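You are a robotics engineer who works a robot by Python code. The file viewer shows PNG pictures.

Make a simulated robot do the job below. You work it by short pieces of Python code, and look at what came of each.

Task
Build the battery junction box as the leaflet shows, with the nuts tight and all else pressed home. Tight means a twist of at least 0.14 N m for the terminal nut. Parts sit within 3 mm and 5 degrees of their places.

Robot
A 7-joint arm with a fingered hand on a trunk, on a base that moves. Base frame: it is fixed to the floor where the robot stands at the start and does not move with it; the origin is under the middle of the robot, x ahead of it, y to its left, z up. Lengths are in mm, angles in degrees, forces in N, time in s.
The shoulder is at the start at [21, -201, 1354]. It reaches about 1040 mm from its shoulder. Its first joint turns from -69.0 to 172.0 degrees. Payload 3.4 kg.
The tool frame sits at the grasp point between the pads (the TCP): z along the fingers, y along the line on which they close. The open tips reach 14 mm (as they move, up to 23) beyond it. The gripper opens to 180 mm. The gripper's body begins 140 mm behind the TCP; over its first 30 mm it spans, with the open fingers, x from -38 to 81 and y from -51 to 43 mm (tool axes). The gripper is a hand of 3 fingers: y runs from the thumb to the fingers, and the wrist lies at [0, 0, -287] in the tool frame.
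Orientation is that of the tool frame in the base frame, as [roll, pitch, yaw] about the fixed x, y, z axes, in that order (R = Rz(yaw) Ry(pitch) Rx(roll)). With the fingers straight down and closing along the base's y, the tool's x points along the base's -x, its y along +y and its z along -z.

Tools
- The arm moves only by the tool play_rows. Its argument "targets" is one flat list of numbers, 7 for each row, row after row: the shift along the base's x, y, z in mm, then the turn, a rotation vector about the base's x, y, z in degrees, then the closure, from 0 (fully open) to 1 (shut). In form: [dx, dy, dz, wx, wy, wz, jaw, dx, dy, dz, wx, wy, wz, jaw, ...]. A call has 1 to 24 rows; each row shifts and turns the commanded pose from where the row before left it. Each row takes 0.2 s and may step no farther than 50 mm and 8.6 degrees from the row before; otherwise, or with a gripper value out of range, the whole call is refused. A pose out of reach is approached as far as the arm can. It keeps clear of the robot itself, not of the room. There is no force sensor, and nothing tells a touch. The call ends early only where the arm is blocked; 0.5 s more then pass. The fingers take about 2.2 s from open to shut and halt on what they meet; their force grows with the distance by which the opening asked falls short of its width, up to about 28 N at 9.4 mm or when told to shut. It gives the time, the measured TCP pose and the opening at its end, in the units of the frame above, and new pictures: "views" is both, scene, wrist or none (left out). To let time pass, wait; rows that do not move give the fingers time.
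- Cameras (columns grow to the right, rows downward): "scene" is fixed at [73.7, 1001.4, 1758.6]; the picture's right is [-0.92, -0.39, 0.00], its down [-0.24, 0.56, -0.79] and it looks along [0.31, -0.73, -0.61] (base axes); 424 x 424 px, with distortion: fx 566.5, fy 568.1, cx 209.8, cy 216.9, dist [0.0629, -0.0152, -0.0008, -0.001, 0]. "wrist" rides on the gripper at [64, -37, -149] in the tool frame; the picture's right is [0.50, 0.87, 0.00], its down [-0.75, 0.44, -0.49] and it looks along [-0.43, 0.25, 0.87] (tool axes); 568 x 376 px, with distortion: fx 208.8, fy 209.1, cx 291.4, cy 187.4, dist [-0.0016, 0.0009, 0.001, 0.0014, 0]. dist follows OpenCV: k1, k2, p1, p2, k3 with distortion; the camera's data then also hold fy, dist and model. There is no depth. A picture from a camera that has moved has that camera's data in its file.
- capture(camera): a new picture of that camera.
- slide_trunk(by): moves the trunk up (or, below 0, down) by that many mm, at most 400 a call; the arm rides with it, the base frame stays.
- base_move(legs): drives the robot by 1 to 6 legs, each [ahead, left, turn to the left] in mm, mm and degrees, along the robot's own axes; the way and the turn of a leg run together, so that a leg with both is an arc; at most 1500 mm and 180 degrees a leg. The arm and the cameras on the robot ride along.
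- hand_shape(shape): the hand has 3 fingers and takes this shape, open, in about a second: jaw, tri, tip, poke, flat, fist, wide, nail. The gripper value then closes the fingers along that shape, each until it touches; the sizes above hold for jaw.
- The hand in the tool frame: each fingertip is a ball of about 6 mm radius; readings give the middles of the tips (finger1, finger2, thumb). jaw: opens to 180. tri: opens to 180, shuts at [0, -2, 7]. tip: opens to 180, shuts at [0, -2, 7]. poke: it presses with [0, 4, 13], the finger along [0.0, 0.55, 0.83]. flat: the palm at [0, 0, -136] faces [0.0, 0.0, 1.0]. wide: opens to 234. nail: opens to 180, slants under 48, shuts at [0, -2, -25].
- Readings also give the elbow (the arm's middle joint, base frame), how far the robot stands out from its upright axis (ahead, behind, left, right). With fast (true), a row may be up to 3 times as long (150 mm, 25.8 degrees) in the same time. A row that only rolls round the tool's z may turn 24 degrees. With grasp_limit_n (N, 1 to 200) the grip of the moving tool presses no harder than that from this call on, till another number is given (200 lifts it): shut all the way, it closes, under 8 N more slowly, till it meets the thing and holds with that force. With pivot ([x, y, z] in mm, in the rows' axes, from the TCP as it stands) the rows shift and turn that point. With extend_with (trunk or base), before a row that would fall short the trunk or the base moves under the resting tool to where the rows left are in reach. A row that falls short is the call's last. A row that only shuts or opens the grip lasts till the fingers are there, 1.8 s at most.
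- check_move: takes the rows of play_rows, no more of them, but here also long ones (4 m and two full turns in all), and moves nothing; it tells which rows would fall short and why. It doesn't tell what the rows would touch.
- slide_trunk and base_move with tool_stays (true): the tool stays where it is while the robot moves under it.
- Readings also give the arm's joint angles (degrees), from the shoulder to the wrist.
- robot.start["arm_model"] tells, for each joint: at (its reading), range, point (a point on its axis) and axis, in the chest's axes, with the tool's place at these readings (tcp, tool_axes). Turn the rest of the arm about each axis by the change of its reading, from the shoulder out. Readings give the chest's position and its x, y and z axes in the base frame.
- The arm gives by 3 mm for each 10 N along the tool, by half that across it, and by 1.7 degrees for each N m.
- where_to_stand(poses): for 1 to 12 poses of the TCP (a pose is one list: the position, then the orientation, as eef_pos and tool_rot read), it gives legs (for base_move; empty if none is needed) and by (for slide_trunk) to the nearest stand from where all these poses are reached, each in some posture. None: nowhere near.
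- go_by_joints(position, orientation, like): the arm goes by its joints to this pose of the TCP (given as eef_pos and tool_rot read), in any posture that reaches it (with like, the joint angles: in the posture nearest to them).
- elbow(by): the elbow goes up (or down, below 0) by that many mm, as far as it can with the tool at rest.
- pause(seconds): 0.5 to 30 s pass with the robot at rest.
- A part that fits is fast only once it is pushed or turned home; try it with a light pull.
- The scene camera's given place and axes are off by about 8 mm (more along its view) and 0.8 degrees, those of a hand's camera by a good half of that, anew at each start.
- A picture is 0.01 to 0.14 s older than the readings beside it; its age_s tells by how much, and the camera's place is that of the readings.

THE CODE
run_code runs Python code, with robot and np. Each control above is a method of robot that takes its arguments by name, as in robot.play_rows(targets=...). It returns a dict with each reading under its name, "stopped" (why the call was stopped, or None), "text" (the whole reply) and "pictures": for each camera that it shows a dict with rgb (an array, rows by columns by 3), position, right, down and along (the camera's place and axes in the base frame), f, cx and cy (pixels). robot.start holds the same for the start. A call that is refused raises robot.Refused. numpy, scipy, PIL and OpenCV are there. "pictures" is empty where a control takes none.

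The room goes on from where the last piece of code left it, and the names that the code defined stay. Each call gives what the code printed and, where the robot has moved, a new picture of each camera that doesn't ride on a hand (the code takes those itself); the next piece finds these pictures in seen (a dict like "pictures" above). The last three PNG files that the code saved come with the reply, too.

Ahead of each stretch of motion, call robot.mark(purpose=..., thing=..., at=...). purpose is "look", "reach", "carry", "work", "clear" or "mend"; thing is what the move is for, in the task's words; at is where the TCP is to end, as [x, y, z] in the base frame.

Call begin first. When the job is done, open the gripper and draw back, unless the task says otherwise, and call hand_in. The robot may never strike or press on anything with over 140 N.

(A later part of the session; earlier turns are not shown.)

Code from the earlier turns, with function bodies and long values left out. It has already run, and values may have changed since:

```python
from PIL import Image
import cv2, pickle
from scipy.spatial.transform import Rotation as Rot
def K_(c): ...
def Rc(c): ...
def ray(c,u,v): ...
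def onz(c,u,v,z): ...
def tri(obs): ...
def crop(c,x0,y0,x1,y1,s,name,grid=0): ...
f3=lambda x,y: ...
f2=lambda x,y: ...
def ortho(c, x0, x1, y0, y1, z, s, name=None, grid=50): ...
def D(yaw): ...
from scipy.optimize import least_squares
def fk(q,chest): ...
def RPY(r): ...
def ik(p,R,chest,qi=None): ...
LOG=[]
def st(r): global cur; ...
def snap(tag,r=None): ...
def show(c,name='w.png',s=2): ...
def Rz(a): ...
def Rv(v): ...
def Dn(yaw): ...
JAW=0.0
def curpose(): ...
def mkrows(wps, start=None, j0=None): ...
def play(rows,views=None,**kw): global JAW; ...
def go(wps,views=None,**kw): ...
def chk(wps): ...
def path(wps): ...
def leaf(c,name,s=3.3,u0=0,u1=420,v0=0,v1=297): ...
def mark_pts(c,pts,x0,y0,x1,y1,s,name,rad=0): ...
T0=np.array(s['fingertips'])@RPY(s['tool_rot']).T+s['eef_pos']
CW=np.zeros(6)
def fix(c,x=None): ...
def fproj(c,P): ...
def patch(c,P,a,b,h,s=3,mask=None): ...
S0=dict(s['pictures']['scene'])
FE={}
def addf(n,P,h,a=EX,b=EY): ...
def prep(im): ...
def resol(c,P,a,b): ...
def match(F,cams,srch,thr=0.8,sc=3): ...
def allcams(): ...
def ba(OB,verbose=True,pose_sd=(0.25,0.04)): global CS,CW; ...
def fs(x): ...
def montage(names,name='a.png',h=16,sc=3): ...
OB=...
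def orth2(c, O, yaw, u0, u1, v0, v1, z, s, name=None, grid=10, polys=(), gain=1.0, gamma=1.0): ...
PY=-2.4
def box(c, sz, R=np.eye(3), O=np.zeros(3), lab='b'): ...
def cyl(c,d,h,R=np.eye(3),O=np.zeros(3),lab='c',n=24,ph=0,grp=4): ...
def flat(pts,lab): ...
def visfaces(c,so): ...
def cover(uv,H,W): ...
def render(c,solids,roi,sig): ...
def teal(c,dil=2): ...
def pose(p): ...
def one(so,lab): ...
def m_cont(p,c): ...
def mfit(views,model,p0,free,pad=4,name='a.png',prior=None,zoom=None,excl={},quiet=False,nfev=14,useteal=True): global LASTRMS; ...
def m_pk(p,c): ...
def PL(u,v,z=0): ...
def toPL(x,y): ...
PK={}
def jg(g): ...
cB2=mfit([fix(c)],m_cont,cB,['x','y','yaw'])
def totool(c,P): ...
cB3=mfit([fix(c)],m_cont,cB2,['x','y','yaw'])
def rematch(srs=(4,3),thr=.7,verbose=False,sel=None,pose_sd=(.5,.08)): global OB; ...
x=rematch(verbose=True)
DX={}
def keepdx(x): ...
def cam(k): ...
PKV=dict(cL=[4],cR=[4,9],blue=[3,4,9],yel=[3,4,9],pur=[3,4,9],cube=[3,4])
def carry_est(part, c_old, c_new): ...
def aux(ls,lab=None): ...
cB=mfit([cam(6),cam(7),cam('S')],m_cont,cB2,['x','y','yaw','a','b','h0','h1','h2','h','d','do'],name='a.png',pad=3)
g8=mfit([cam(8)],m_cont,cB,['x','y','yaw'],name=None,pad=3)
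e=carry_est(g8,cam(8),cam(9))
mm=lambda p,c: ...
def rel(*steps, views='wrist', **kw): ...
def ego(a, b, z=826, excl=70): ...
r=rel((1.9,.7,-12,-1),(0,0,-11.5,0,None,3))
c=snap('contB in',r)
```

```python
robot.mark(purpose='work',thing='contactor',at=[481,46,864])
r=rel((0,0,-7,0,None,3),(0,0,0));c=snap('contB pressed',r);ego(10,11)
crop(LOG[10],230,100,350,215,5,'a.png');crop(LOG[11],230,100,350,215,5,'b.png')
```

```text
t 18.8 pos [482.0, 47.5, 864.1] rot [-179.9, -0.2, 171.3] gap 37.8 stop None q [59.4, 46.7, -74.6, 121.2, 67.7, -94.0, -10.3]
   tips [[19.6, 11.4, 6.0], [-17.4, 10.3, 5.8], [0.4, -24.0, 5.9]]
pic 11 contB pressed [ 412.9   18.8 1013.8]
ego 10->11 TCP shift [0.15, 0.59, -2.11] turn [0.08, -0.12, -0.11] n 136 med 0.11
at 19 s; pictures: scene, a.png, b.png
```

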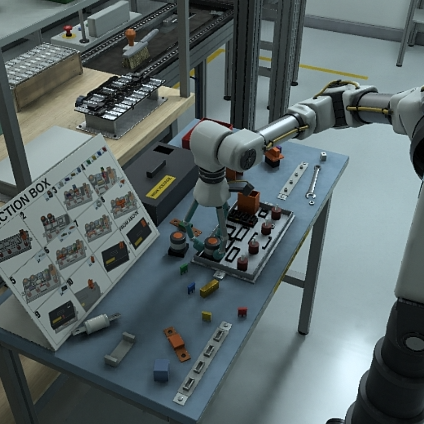

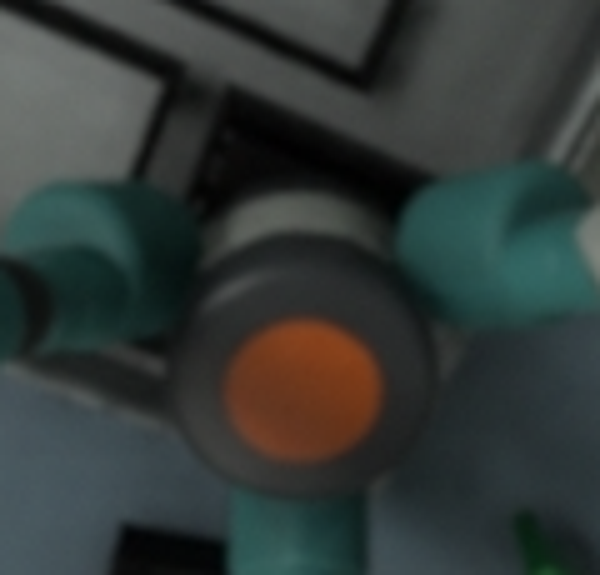

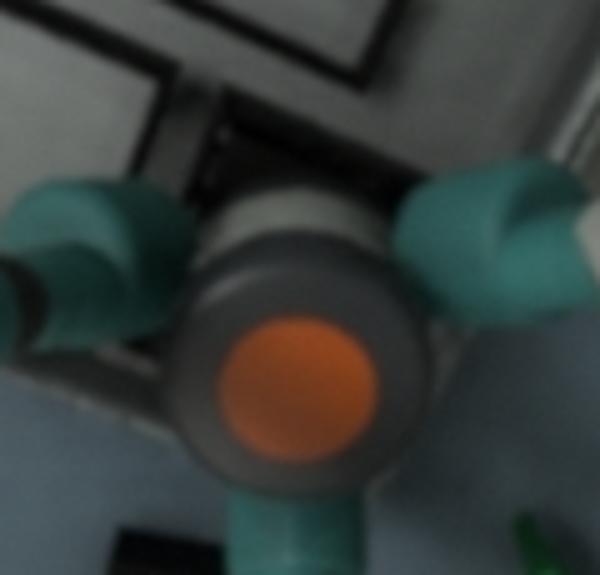

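```python
r=rel((0,0,7.5,0,None,2),(0,0,0));c=snap('contB pull',r);ego(11,12);ego(10,12)
```

```text
t 19.9 pos [481.9, 47.6, 866.0] rot [-179.8, -0.4, 171.4] gap 37.6 stop None q [59.5, 46.9, -74.5, 121.6, 67.9, -94.2, -10.1]
   tips [[19.6, 11.4, 6.0], [-17.4, 10.3, 5.8], [0.4, -24.0, 5.9]]
pic 12 contB pull [ 412.8   20.2 1014.7]
ego 11->12 TCP shift [-0.23, 0.03, 1.03] turn [0.01, 0.19, 0.07] n 138 med 0.09
ego 10->12 TCP shift [-0.09, 0.6, -1.05] turn [0.11, 0.07, -0.04] n 136 med 0.09
at 20 s; pictures: scene
```

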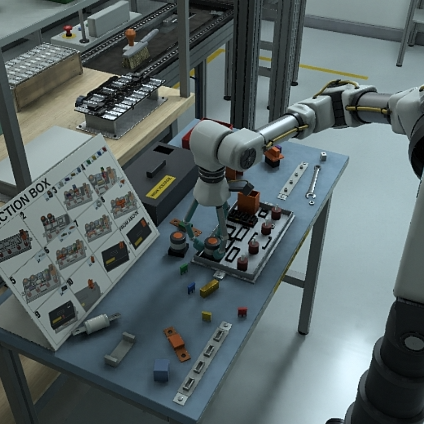

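```python
cA=mfit([cam(3),cam(4),cam(6),cam(9)],m_cont,dict(cB,x=570.3,y=55,yaw=6.5),['x','y','yaw'],name=None)
robot.mark(purpose='clear',thing='contactor',at=[482,47,903])
r=rel((0,0,-1.5,0,jg(58),1),views=None)
robot.mark(purpose='reach',thing='second contactor',at=[cA['x'],cA['y'],859])
p,R=curpose();A=np.array([cA['x'],cA['y'],0])
r=go([(p+[0,0,36],None,None),([500,49,908],None,None),(A+[-12,-1,906],Dn(180),None),(A+[0,0,892],None,None),(A+[0,0,859],None,jg(56),20)],'wrist');c=snap('at contA',r);show(c)
cA2=mfit([cam(-1)],m_cont,cA,['x','y','yaw']);print(totool(c,[cA2['x'],cA2['y'],cA2['z']]))
```

```text
x=570.54(0.04) y=54.43(0.05) yaw=7.01(0.23) rms 9.84
t 21.1 pos [481.1, 46.2, 863.4] rot [-179.8, -0.4, 171.5] gap 59.0 stop None q [59.5, 46.8, -74.6, 121.5, 67.8, -94.3, -10.2]
   tips [[30.9, 17.8, 6.2], [-31.4, 18.1, 7.6], [0.2, -36.3, 8.0]]
t 23.1 pos [571.6, 54.7, 860.2] rot [-179.8, 0.2, 180.0] gap 56.3 stop None q [64.6, 38.7, -75.5, 103.9, 69.1, -92.4, -27.7]
   tips [[31.1, 16.7, 7.1], [-29.2, 16.5, 6.9], [-0.3, -33.5, 7.6]]
pic 13 at contA [ 507.8   18.2 1009.1]
x=570.89(0.05) y=56.19(0.05) yaw=7.35(0.31) rms 6.91
[ 0.8  1.6 41. ]
at 23 s; pictures: scene, w.png, a.png
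```

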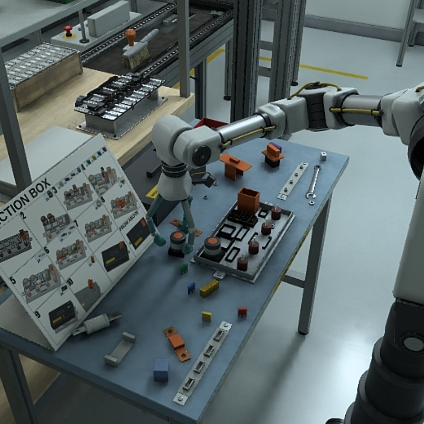

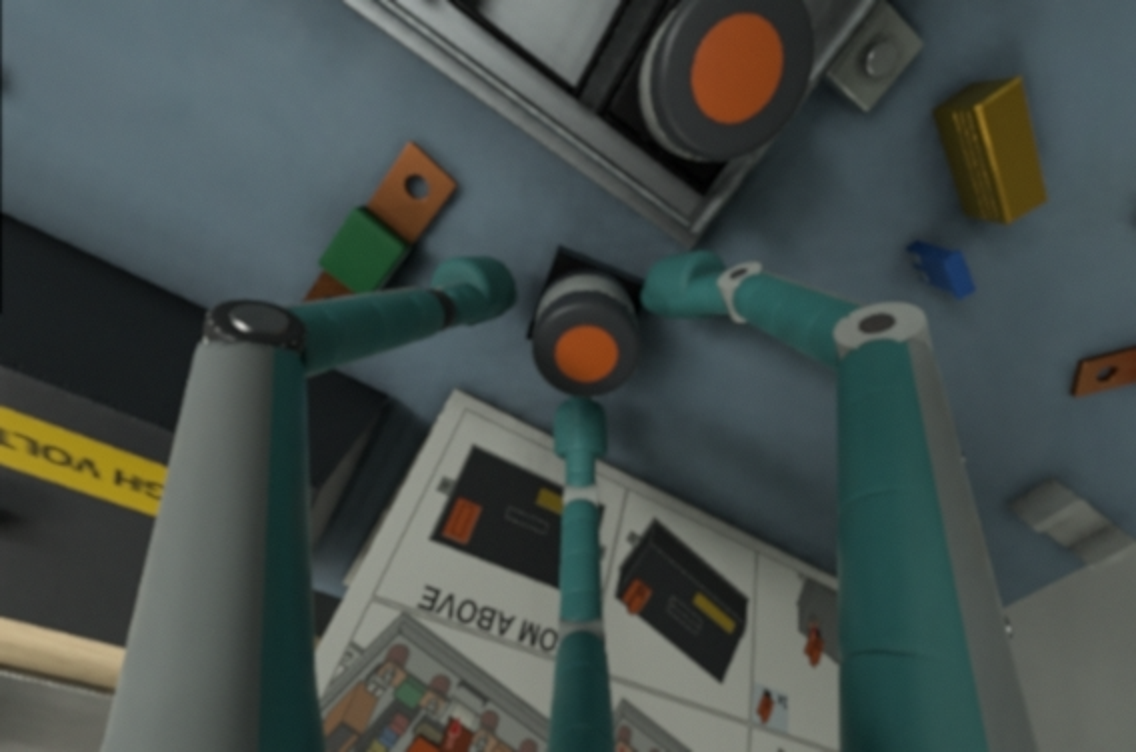

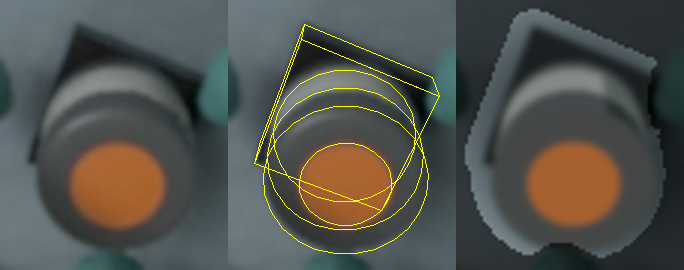

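```python
r=rel((-.7,1.5,0,0,jg(46)),(0,0,0,0,1.0));c=snap('grip contA',r)
g=mfit([cam(-1)],m_cont,cA2,['x','y','yaw'],name=None);print(totool(c,[g['x'],g['y'],g['z']]))
T=np.array([PK['cR']['x'],PK['cR']['y'],0]);robot.mark(purpose='carry',thing='second contactor',at=list(T+[0,0,864]))
p,R=curpose();Rp=Rz(-2.5-g['yaw'])@Dn(180)
r=go([(p+[-3,-6,25],None,None,30),([545,0,897],Rp,None),(T+[20,-2,897],None,None),(T+[0,0,884],None,None,25)],'wrist');c=snap('contA over pocket',r);show(c)
def locate(k,srs=(4,3),thr=.7):
    # pose of one picture from the known features
    k%=len(LOG)
    for sr in srs:
        obs=[]
        for n,F in FE.items():
            if not(F.get('from',0)<=k<=F.get('until',999)) or len(OB.get(n,{}))<2: continue
            ref=[j for j in OB[n] if j!='S' and j!=k]
            if not ref: continue
            ck=cam(k)
            if patch(ck,F['P'],F['a'],F['b'],F['h']*.8,1,teal(LOG[k])) is None: continue
            pa=patch(ck,F['P'],F['a'],F['b'],F['h']+sr,3)
            if pa is None: continue
            pa=prep(pa);best=None
            for j in ref:
                pr=patch(cam(j),F['P'],F['a'],F['b'],F['h']+sr,3)
                if pr is None: continue
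                m=int(sr*3);M=cv2.matchTemplate(pa,prep(pr)[m:-m,m:-m],cv2.TM_CCOEFF_NORMED);y,x=np.unravel_index(M.argmax(),M.shape)
                if M.max()<thr or min(x,y)==0 or max(x,y)==M.shape[0]-1: continue
                dx=.5*(M[y,x-1]-M[y,x+1])/(M[y,x-1]-2*M[y,x]+M[y,x+1]);dy=.5*(M[y-1,x]-M[y+1,x])/(M[y-1,x]-2*M[y,x]+M[y+1,x])
                if best is None or M.max()>best[0]: best=(M.max(),fproj(ck,F['P']+F['a']*(x+dx-m)/3+F['b']*(y+dy-m)/3)[0])
            if best: obs.append((n,F['P'],best[1]))
        if not obs: print('no features');return
        P=np.array([o[1] for o in obs]);uv=np.array([o[2] for o in obs])
        r=least_squares(lambda x:np.r_[(fproj(fix(LOG[k],CW+x),P)-uv).ravel()/.3,x[:3]/.7,x[3:]/.1],np.zeros(6),loss='soft_l1');DX[k]=r.x
    print('locate',k,r.x.round(2).tolist(),' '.join('%s:%.1f'%(o[0],e) for o,e in zip(obs,np.linalg.norm(r.fun[:-6].reshape(-1,2),axis=1)*.3)))
for n in FE:
    if n.startswith('pc'): FE[n]['until']=999
FE['orA']['until']=13;FE['pk5']['until']=13;FE['pc10']['until']=13;FE['pc11']['until']=13
locate(-1)
e=carry_est(g,cam(-2),cam(-1));print({k:round(float(e[k]),2) for k in ('x','y','z','yaw','rx','ry')})
mm=lambda p,c:aux(m_pk(PK['cR'],c),'pk')+m_cont(p,c)
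h=mfit([cam(-1)],mm,e,['x','y','yaw'],pad=4,name='b.png',zoom=6)
```

```text
t 24.7 pos [570.7, 55.5, 858.6] rot [-179.8, 0.3, 180.0] gap 36.1 stop None q [64.5, 38.6, -75.6, 104.0, 69.0, -92.4, -27.4]
   tips [[22.5, 13.8, 6.3], [-18.3, 10.9, 6.5], [0.3, -21.0, 5.3]]
pic 14 grip contA [ 504.9   19.7 1009.2]
x=568.68(0.06) y=58.15(0.05) yaw=10.30(0.46) rms 7.93
[ 2.2  2.8 39.4]
t 26.6 pos [479.7, -7.7, 884.2] rot [179.9, -0.3, 166.9] gap 36.3 stop None q [60.4, 54.6, -72.4, 123.9, 71.3, -93.2, -10.6]
   tips [[22.6, 14.3, 5.8], [-18.5, 11.4, 6.0], [0.3, -21.0, 5.3]]
pic 15 contA over pocket [ 408.2  -30.1 1034.2]
locate 15 [-0.64, 0.14, 0.04, 0.06, -0.07, -0.01] hole1:0.2 hole2:0.2 bh1:0.1 pk2:0.2 label:0.1 lf1:0.2 pc0:0.5 pc1:0.1 pc4:0.7 pc5:0.2 pc6:0.2 pc7:0.4 pc9:0.4
{'x': 478.25, 'y': -6.41, 'z': 843.97, 'yaw': -2.8, 'rx': 0.36, 'ry': 0.35}
x=478.52(0.09) y=-6.01(0.08) yaw=-0.71(0.67) rms 10.02
at 27 s; pictures: scene, w.png, b.png
```

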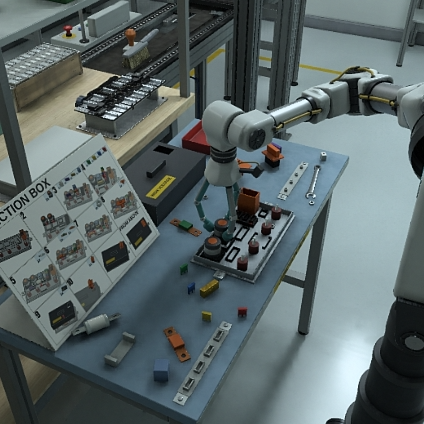

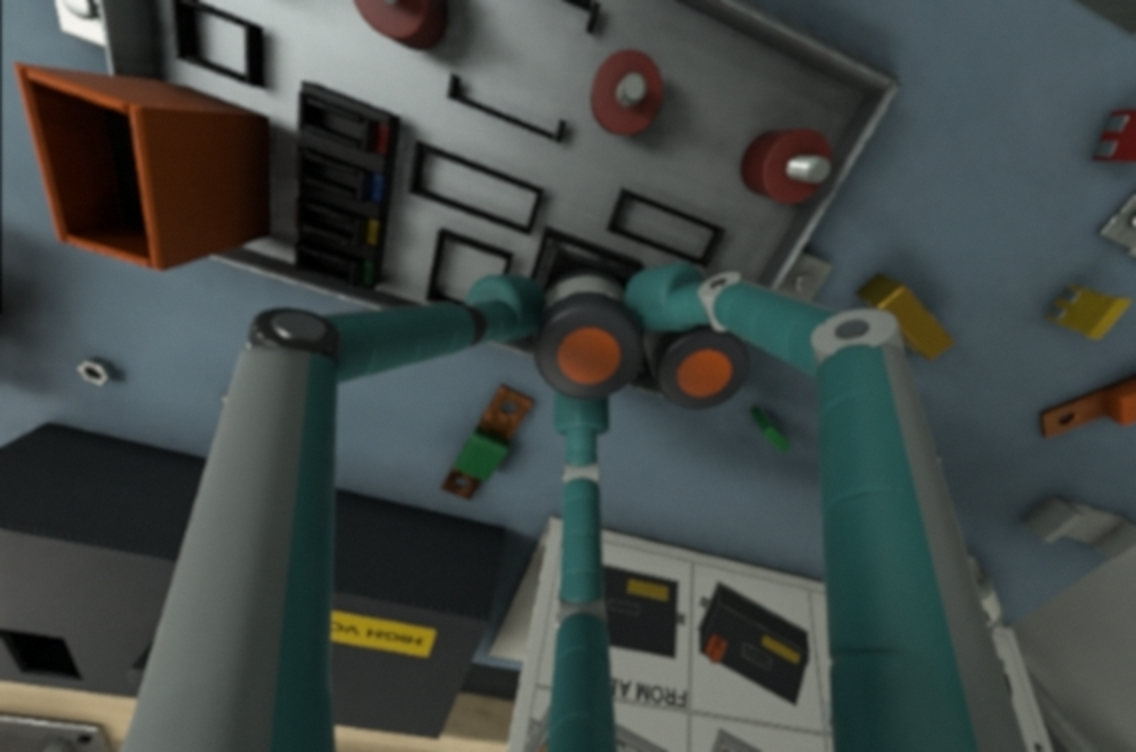

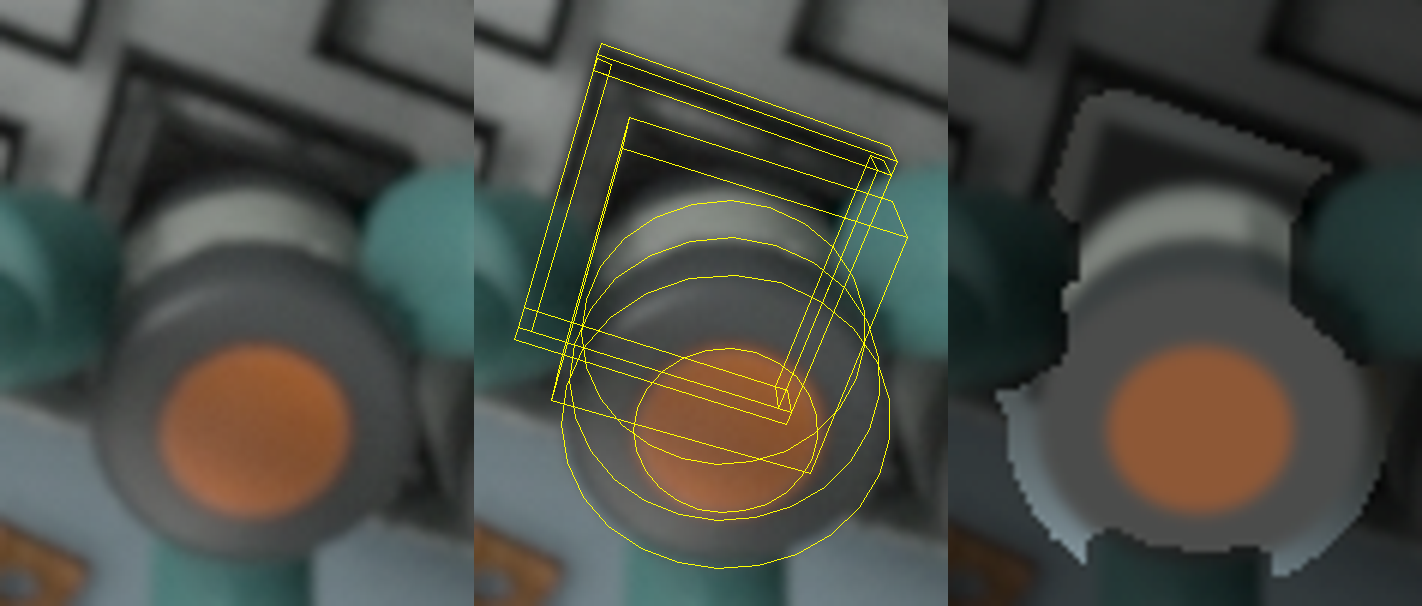

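```python
ims=[orth2(cam(13),(cA2['x'],cA2['y']),7,-32,10,-32,32,824,8,'ret',5,gamma=.55),orth2(cam(14),(g['x'],g['y']),7,-32,10,-32,32,824,8,'ret',5,gamma=.55),orth2(cam(15),(h['x'],h['y']),-2.5,-32,10,-32,32,848,8,'ret',5,gamma=.55)]
def tile(ims,name,cols=3):
    w=max(i.width for i in ims)+4;h_=max(i.height for i in ims)+4;T=Image.new('RGB',(w*min(cols,len(ims)),h_*((len(ims)-1)//cols+1)))
    for k,i in enumerate(ims): T.paste(i,(k%cols*w,k//cols*h_))
    T.save(name)
ims+=[orth2(cam(7),(cB['x'],cB['y']),2.8,-32,10,-32,32,824,8,'ret',5,gamma=.55),orth2(cam(8),(g8['x'],g8['y']),2.8,-32,10,-32,32,824,8,'ret',5,gamma=.55),orth2(cam(9),(479.3,45.9),-2.5,-32,10,-32,32,852,8,'ret',5,gamma=.55)]
tile(ims,'a.png')
```

```text
at 27 s; pictures: a.png
```

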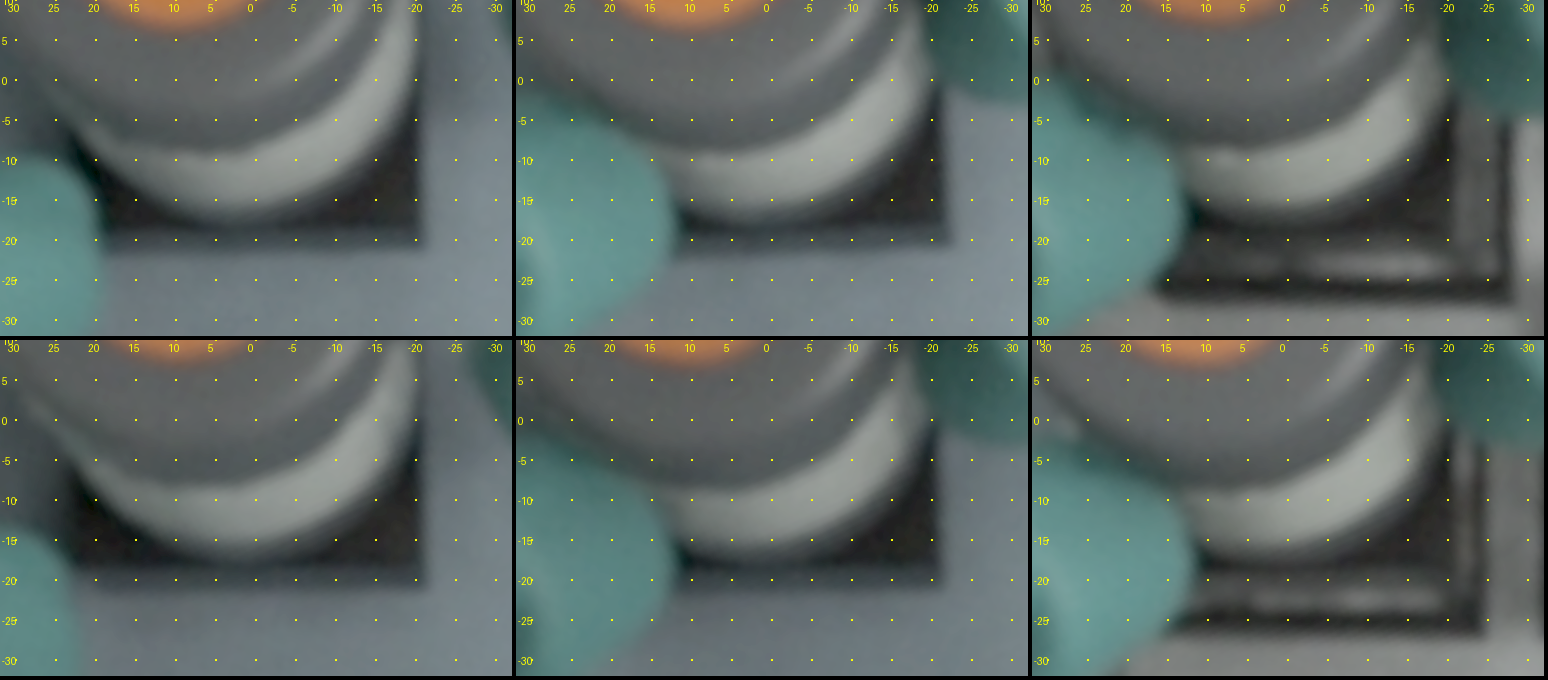

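```python
r=rel((.2,-3.6,-7,0),(0,0,-12.5,0,None,3));c=snap('contA in',r);ego(-2,-1)
if r['eef_pos'][2]<866.5:
    robot.mark(purpose='work',thing='second contactor',at=[479,-12,862])
    r=rel((0,0,-8,0,None,3),(0,0,0));c=snap('contA pressed',r);ego(-2,-1)
    r=rel((0,0,8.7,0,None,2),(0,0,0));c=snap('contA pull',r);ego(-2,-1);ego(-3,-1)
show(c)
```

```text
t 27.8 pos [479.0, -12.5, 865.7] rot [179.9, -0.4, 167.0] gap 36.1 stop None q [58.8, 54.7, -73.2, 122.7, 69.5, -91.4, -11.7]
   tips [[21.9, 13.3, 6.1], [-16.5, 10.4, 6.5], [0.3, -21.0, 5.3]]
pic 16 contA in [ 409.7  -33.9 1016.6]
ego 15->16 TCP shift [0.58, -4.01, -19.13] turn [-0.03, 0.06, 0.04] n 117 med 0.42
t 28.6 pos [480.5, -11.1, 865.2] rot [179.8, -0.2, 166.9] gap 36.6 stop None q [58.4, 54.6, -73.2, 122.4, 69.0, -90.9, -11.9]
   tips [[21.9, 13.3, 6.1], [-16.5, 10.4, 6.5], [0.3, -21.0, 5.3]]
pic 17 contA pressed [ 409.   -33.7 1013.7]
ego 16->17 TCP shift [0.21, 0.23, -2.23] turn [0.08, -0.32, -0.03] n 116 med 0.11
t 29.4 pos [479.6, -11.4, 864.9] rot [179.8, -0.5, 167.1] gap 36.7 stop None q [58.6, 54.7, -73.1, 122.6, 69.4, -91.3, -11.8]
   tips [[21.9, 13.3, 6.1], [-18.3, 11.3, 5.9], [0.3, -21.0, 5.3]]
pic 18 contA pull [ 410.   -34.8 1014.9]
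ego 17->18 TCP shift [-0.07, 0.05, 0.79] turn [-0.01, 0.32, 0.05] n 121 med 0.07
ego 16->18 TCP shift [0.19, 0.26, -1.48] turn [0.06, 0.08, 0.01] n 117 med 0.08
at 29 s; pictures: scene, w.png
```

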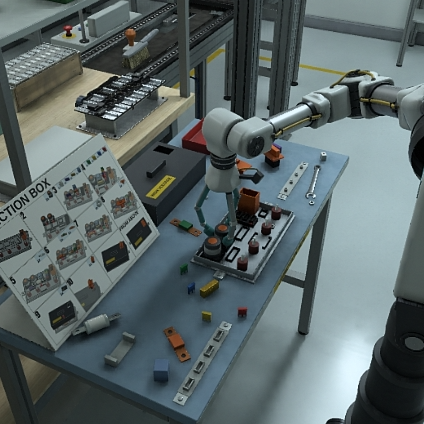

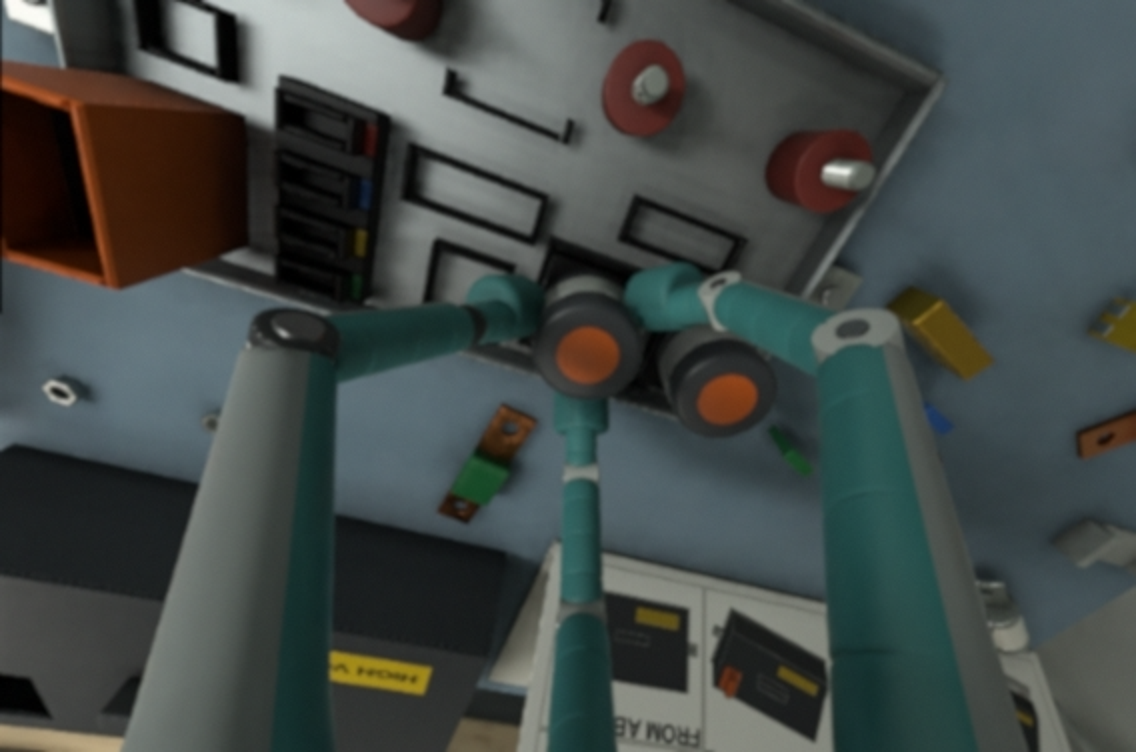

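```python
def tipsW(k):
    c=LOG[k];return c['tips']@RPY(c['rot']).T+c['eef']
mark_pts(fix(LOG[13]),tipsW(13),200,110,380,260,7,'a.png',6)
mark_pts(fix(S0),T0,295,0,395,85,12,'c.png',6)
mark_pts(fix(LOG[5]),tipsW(5),100,60,480,300,3,'b.png',6)
```

```text
at 29 s; pictures: a.png, c.png, b.png
```

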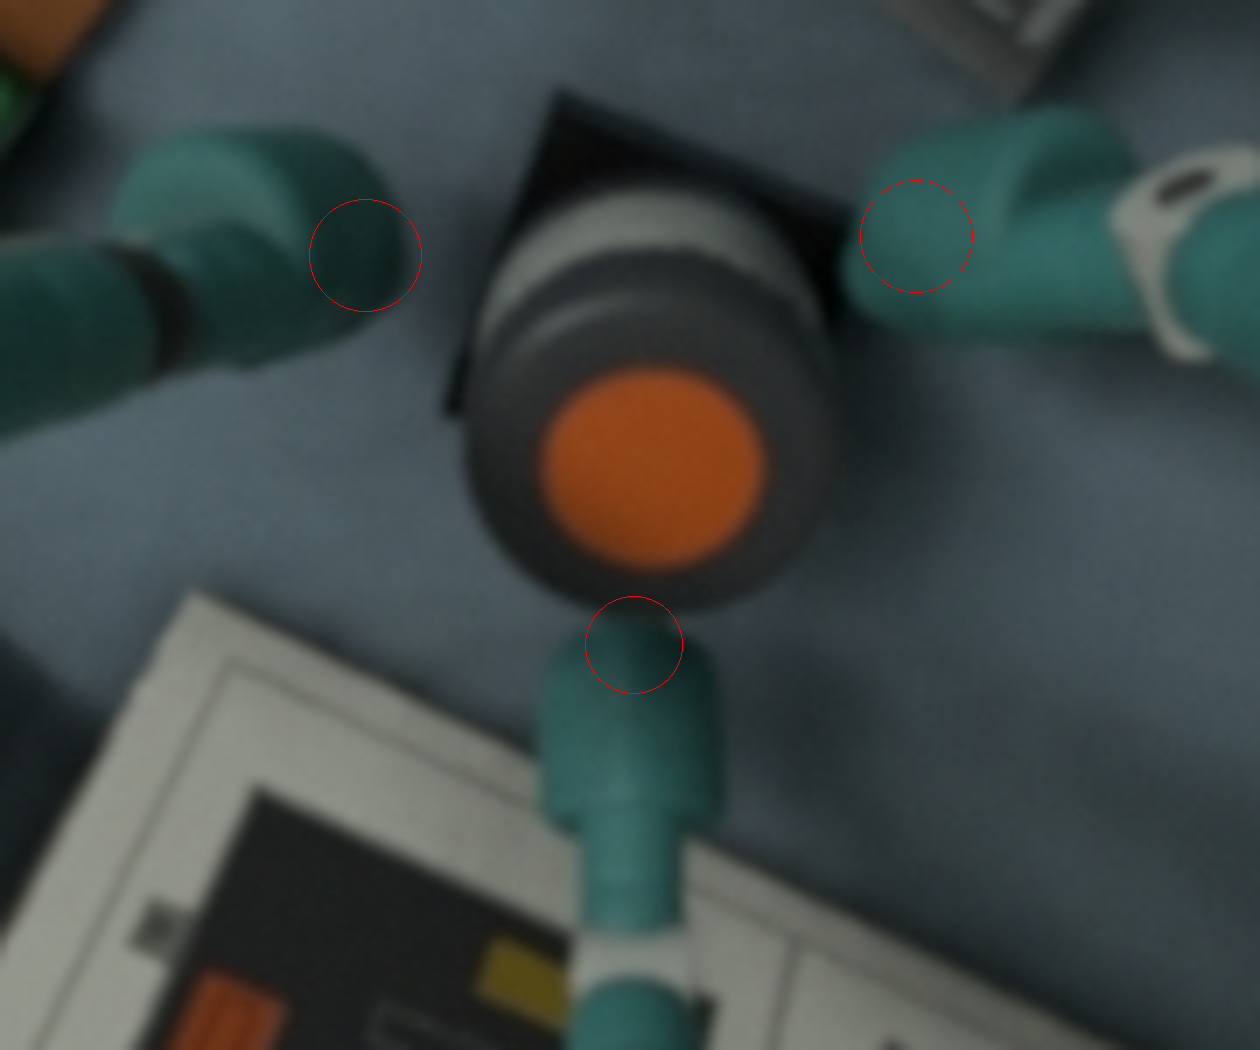

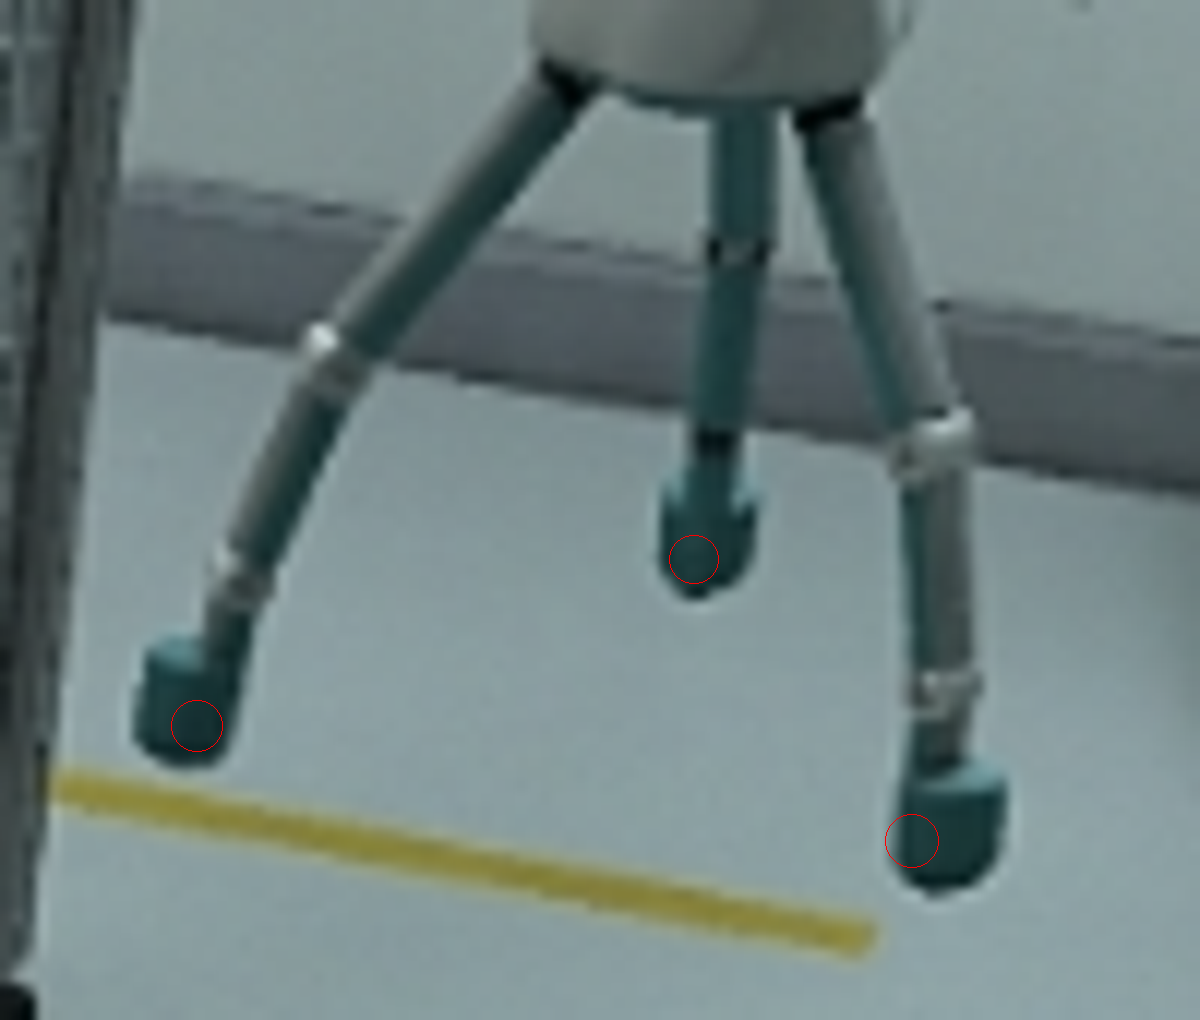

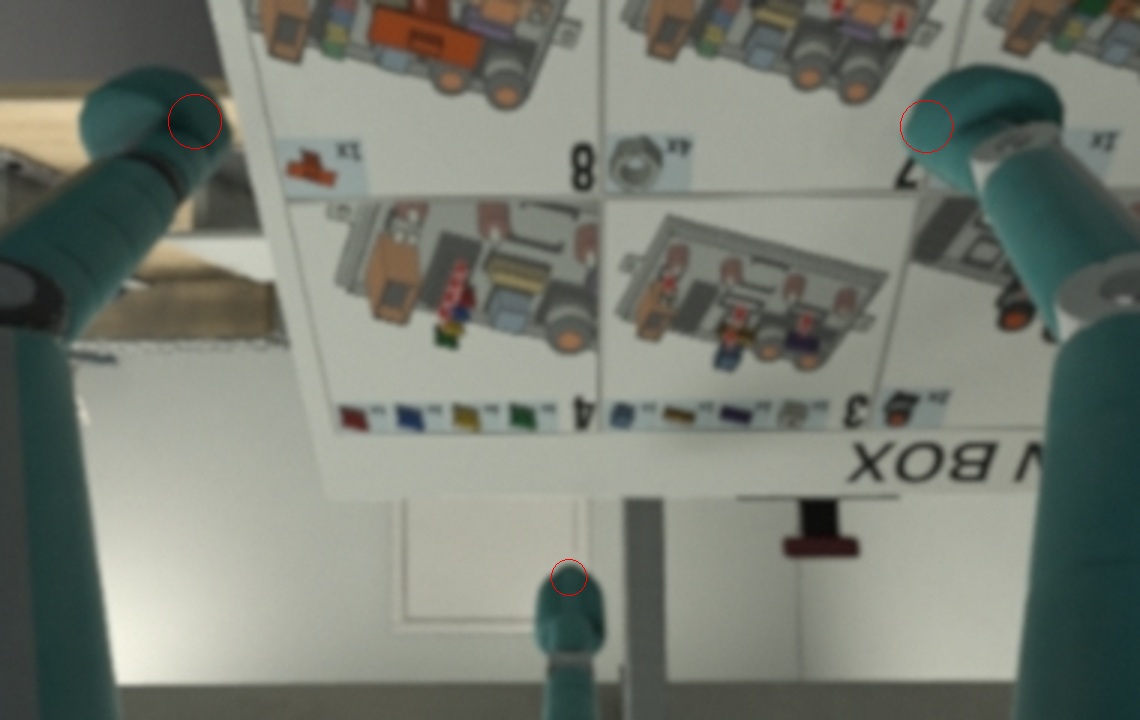

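```python
def tool_ray(k,u,v):
    c=fix(LOG[k]);R=RPY(LOG[k]['rot']);return R.T@(c['position']-LOG[k]['eef']),R.T@ray(c,u,v)
def thumb_pt(k,u,v,x=0):
    o,d=tool_ray(k,*f2(u,v));return o+d*(x-o[0])/d[0]
print('gap56 knuckle',thumb_pt(13,253,320,8),'distal',thumb_pt(13,447,305,0),'tip',LOG[13]['tips'][2])
print('gap36 knuckle',thumb_pt(9,288,328,8),'distal',thumb_pt(9,475,323,0),'tip',LOG[9]['tips'][2])
print('gap180 knuckle',thumb_pt(3,188,308,8),'distal',thumb_pt(3,300,235,0))
def m_box(p,c):
    R,O=pose(p);return [box((0,0,0),(p['a'],p['b'],p['h']),R,O)]
def m_post(p,c):
    O=np.array([p['x'],p['y'],p['z']]);return [cyl((0,0,0),p['d'],p['h'],np.eye(3),O,'p',grp=6),cyl((0,0,p['h']),p['ds'],p['hs'],np.eye(3),O,'s',n=12,grp=3)]
for k in (10,13,16): locate(k)
POST=[]
for i,(v,views) in enumerate([(111.5,[4,9,10,15]),(41.5,[4,15,16,'S']),(-40.5,[3,4,'S']),(-110.5,[3,4,2])]):
    P=PL(-37.5,v);p=dict(x=P[0],y=P[1],z=823.5,d=24,h=27,ds=8,hs=20)
    p=mfit([cam(k) for k in views],m_post,p,['x','y','d','h','ds','hs'],name={0:'a.png',2:'b.png'}.get(i),pad=2);POST.append(p);print('   ',toPL(p['x'],p['y']).round(2).tolist())
P=PL(45,-107);sock=dict(x=P[0],y=P[1],z=823.5,yaw=PY,a=52,b=32,h=68,t=3)
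def m_sock(p,c):
    R,O=pose(p);a,b=p['a']/2-p['t'],p['b']/2-p['t']
    return [box((0,0,0),(p['a'],p['b'],p['h']),R,O),flat(np.array([[-a,-b,p['h']],[a,-b,p['h']],[a,b,p['h']],[-a,b,p['h']]])@R.T+O,'in')]
sock=mfit([cam(k) for k in (3,15,'S',2)],m_sock,sock,['x','y','yaw','a','b','h','t'],name='c.png',pad=2,nfev=25);print(toPL(sock['x'],sock['y']))
```

```text
gap56 knuckle [  8.  -68.6 -79. ] distal [  0.  -47.  -24.5] tip [ -0.3 -33.5   7.6]
gap36 knuckle [  8.  -64.4 -75.5] distal [  0.  -37.2 -25.1] tip [  0.  -22.1   6.2]
gap180 knuckle [  8.  -76.5 -82. ] distal [  0.  -89.6 -24.9]
locate 10 [-0.81, 0.44, 0.44, -0.0, -0.04, -0.09] hole2:0.1 nut2:0.2 bh1:0.1 pk1:0.1 pk2:0.0 pk3:0.1 lf1:0.1 pc4:0.1 pc5:0.0 pc6:0.0 pc7:0.3 pc8:0.1 pc9:0.2 pc10:0.3 pc11:0.1
locate 13 [-1.01, -0.36, -0.37, -0.0, -0.05, -0.09] hole1:0.6 orA:0.5 lf1:0.1
locate 16 [-0.73, -0.2, -0.04, 0.04, 0.05, 0.05] hole1:0.2 hole2:0.3 nut2:2.3 pk2:0.6 label:0.3 lf1:0.4 fh1:0.7 pc0:0.5 pc1:0.1 pc4:1.0 pc5:0.2 pc6:0.9 pc7:0.7 pc9:0.3
x=399.42(0.05) y=53.46(0.09) d=25.27(0.21) h=27.69(0.34) ds=7.06(0.08) hs=18.65(0.35) rms 7.09
    [-36.3, 112.04]
x=395.80(0.06) y=-16.53(0.05) d=24.00(0.16) h=22.23(0.53) ds=7.08(0.10) hs=24.24(0.66) rms 9.16
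    [-36.99, 41.96]
x=391.66(0.05) y=-100.22(0.09) d=25.21(0.14) h=25.07(0.28) ds=6.82(0.11) hs=20.89(0.27) rms 12.76
    [-37.62, -41.84]
x=388.42(0.05) y=-170.55(0.10) d=24.52(0.21) h=28.32(0.26) ds=7.31(0.13) hs=17.80(0.25) rms 15.40
    [-37.91, -112.24]
x=468.27(0.03) y=-170.48(0.05) yaw=-2.92(0.08) a=50.91(0.07) b=30.91(0.06) h=61.43(0.06) t=2.98(0.04) rms 11.58
[  41.9 -108.8]
at 29 s; pictures: a.png, b.png, c.png
```

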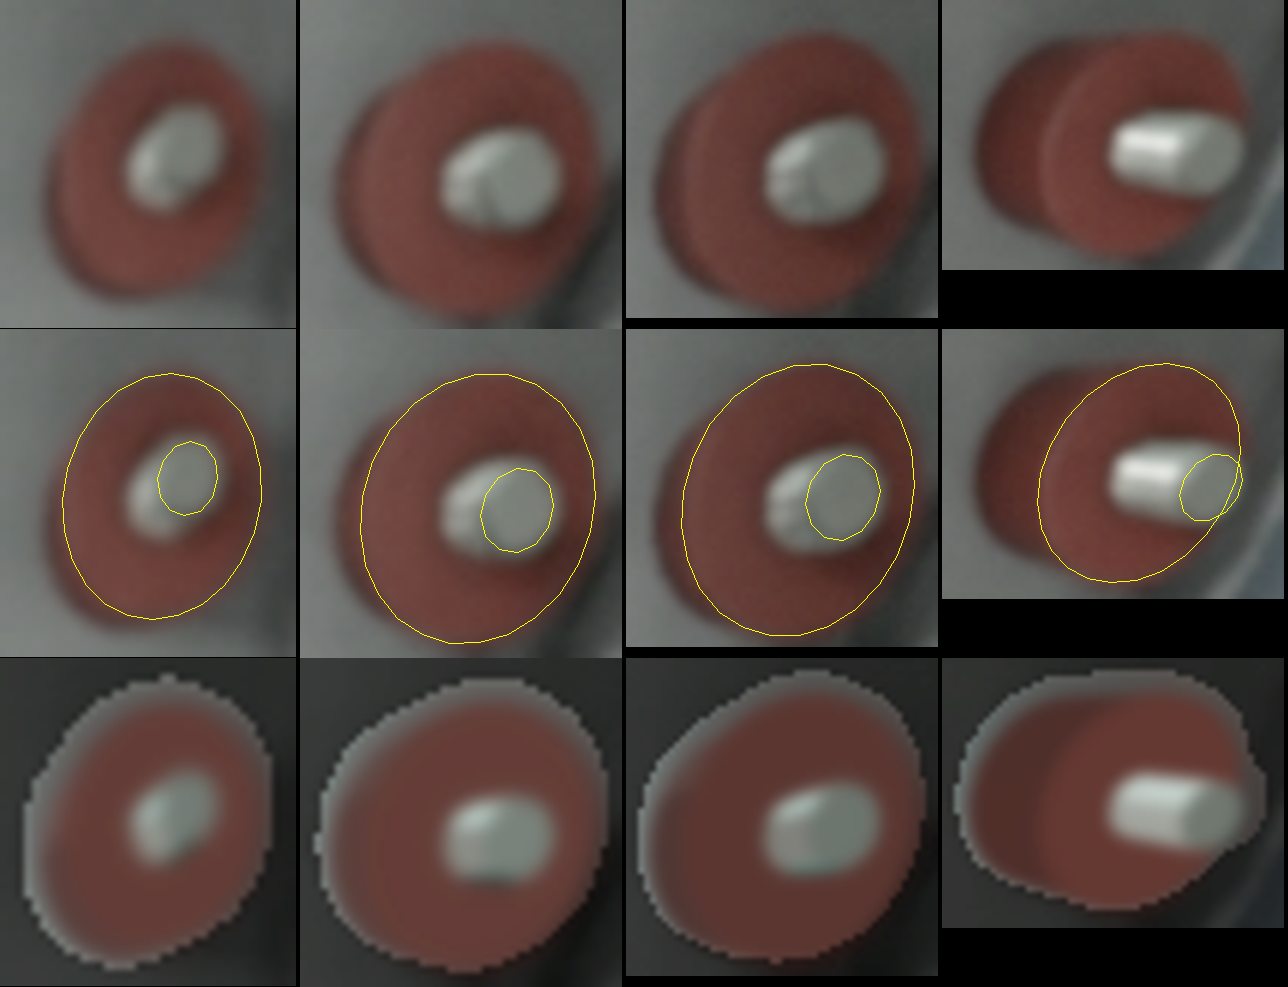

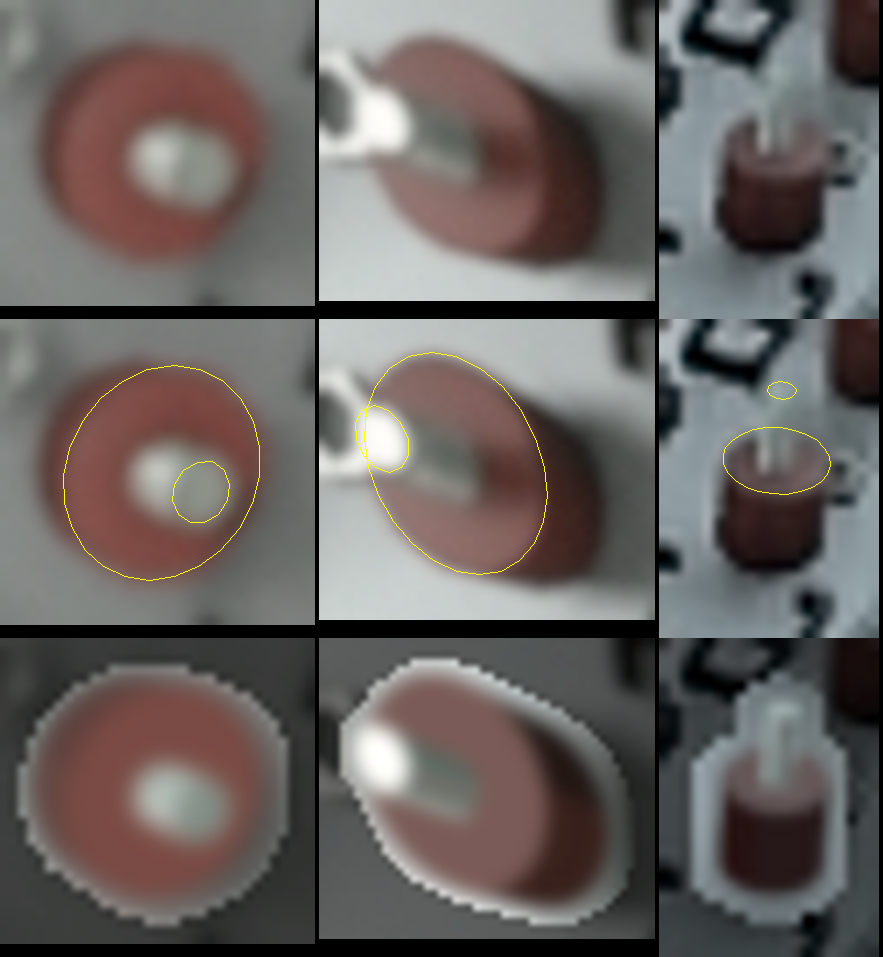

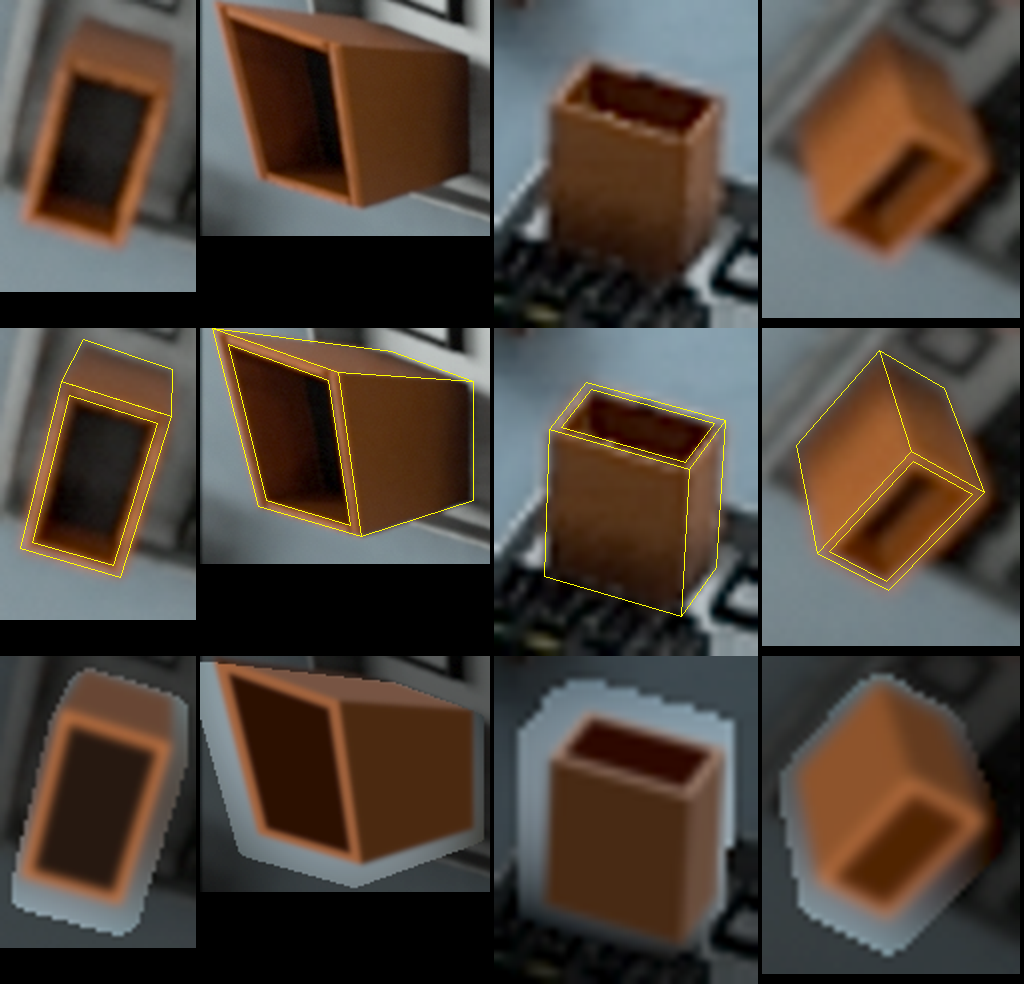

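```python
ZT=819.5
yel=mfit([cam(k) for k in (13,15,16,'S')],m_box,dict(x=438,y=147,z=ZT,yaw=-20,a=14,b=48,h=16),['x','y','yaw','a','b','h'],name='a.png',pad=5,nfev=30)
blu=mfit([cam(k) for k in (6,7,'S')],m_box,dict(x=437,y=402,z=ZT,yaw=22,a=28,b=28,h=28),['x','y','yaw','a','b','h'],name='b.png',pad=5,nfev=30)
pur=mfit([cam(k) for k in (0,1,2)],m_box,dict(x=495,y=-500,z=ZT,yaw=70,a=12,b=44,h=22),['x','y','yaw','a','b','h'],name='c.png',pad=5,nfev=30)
cub=mfit([cam(k) for k in (0,1,2,'S')],m_box,dict(x=346,y=-516,z=ZT,yaw=25,a=14,b=20,h=22),['x','y','yaw','a','b','h'],name=None,pad=4,nfev=30)
```

```text
x=442.39(0.09) y=153.14(0.17) yaw=-22.01(0.18) a=14.27(0.11) b=47.70(0.37) h=19.33(0.12) rms 9.93
x=435.78(0.12) y=403.38(0.14) yaw=21.23(0.43) a=27.99(0.25) b=29.73(0.62) h=33.54(0.35) rms 4.86
x=502.54(0.48) y=-502.30(0.26) yaw=66.47(0.50) a=14.10(0.37) b=43.41(0.68) h=23.07(1.07) rms 7.59
x=348.91(0.13) y=-517.19(0.19) yaw=26.64(0.45) a=14.79(0.18) b=21.37(0.29) h=19.57(0.46) rms 12.03
at 29 s; pictures: a.png, b.png, c.png
```

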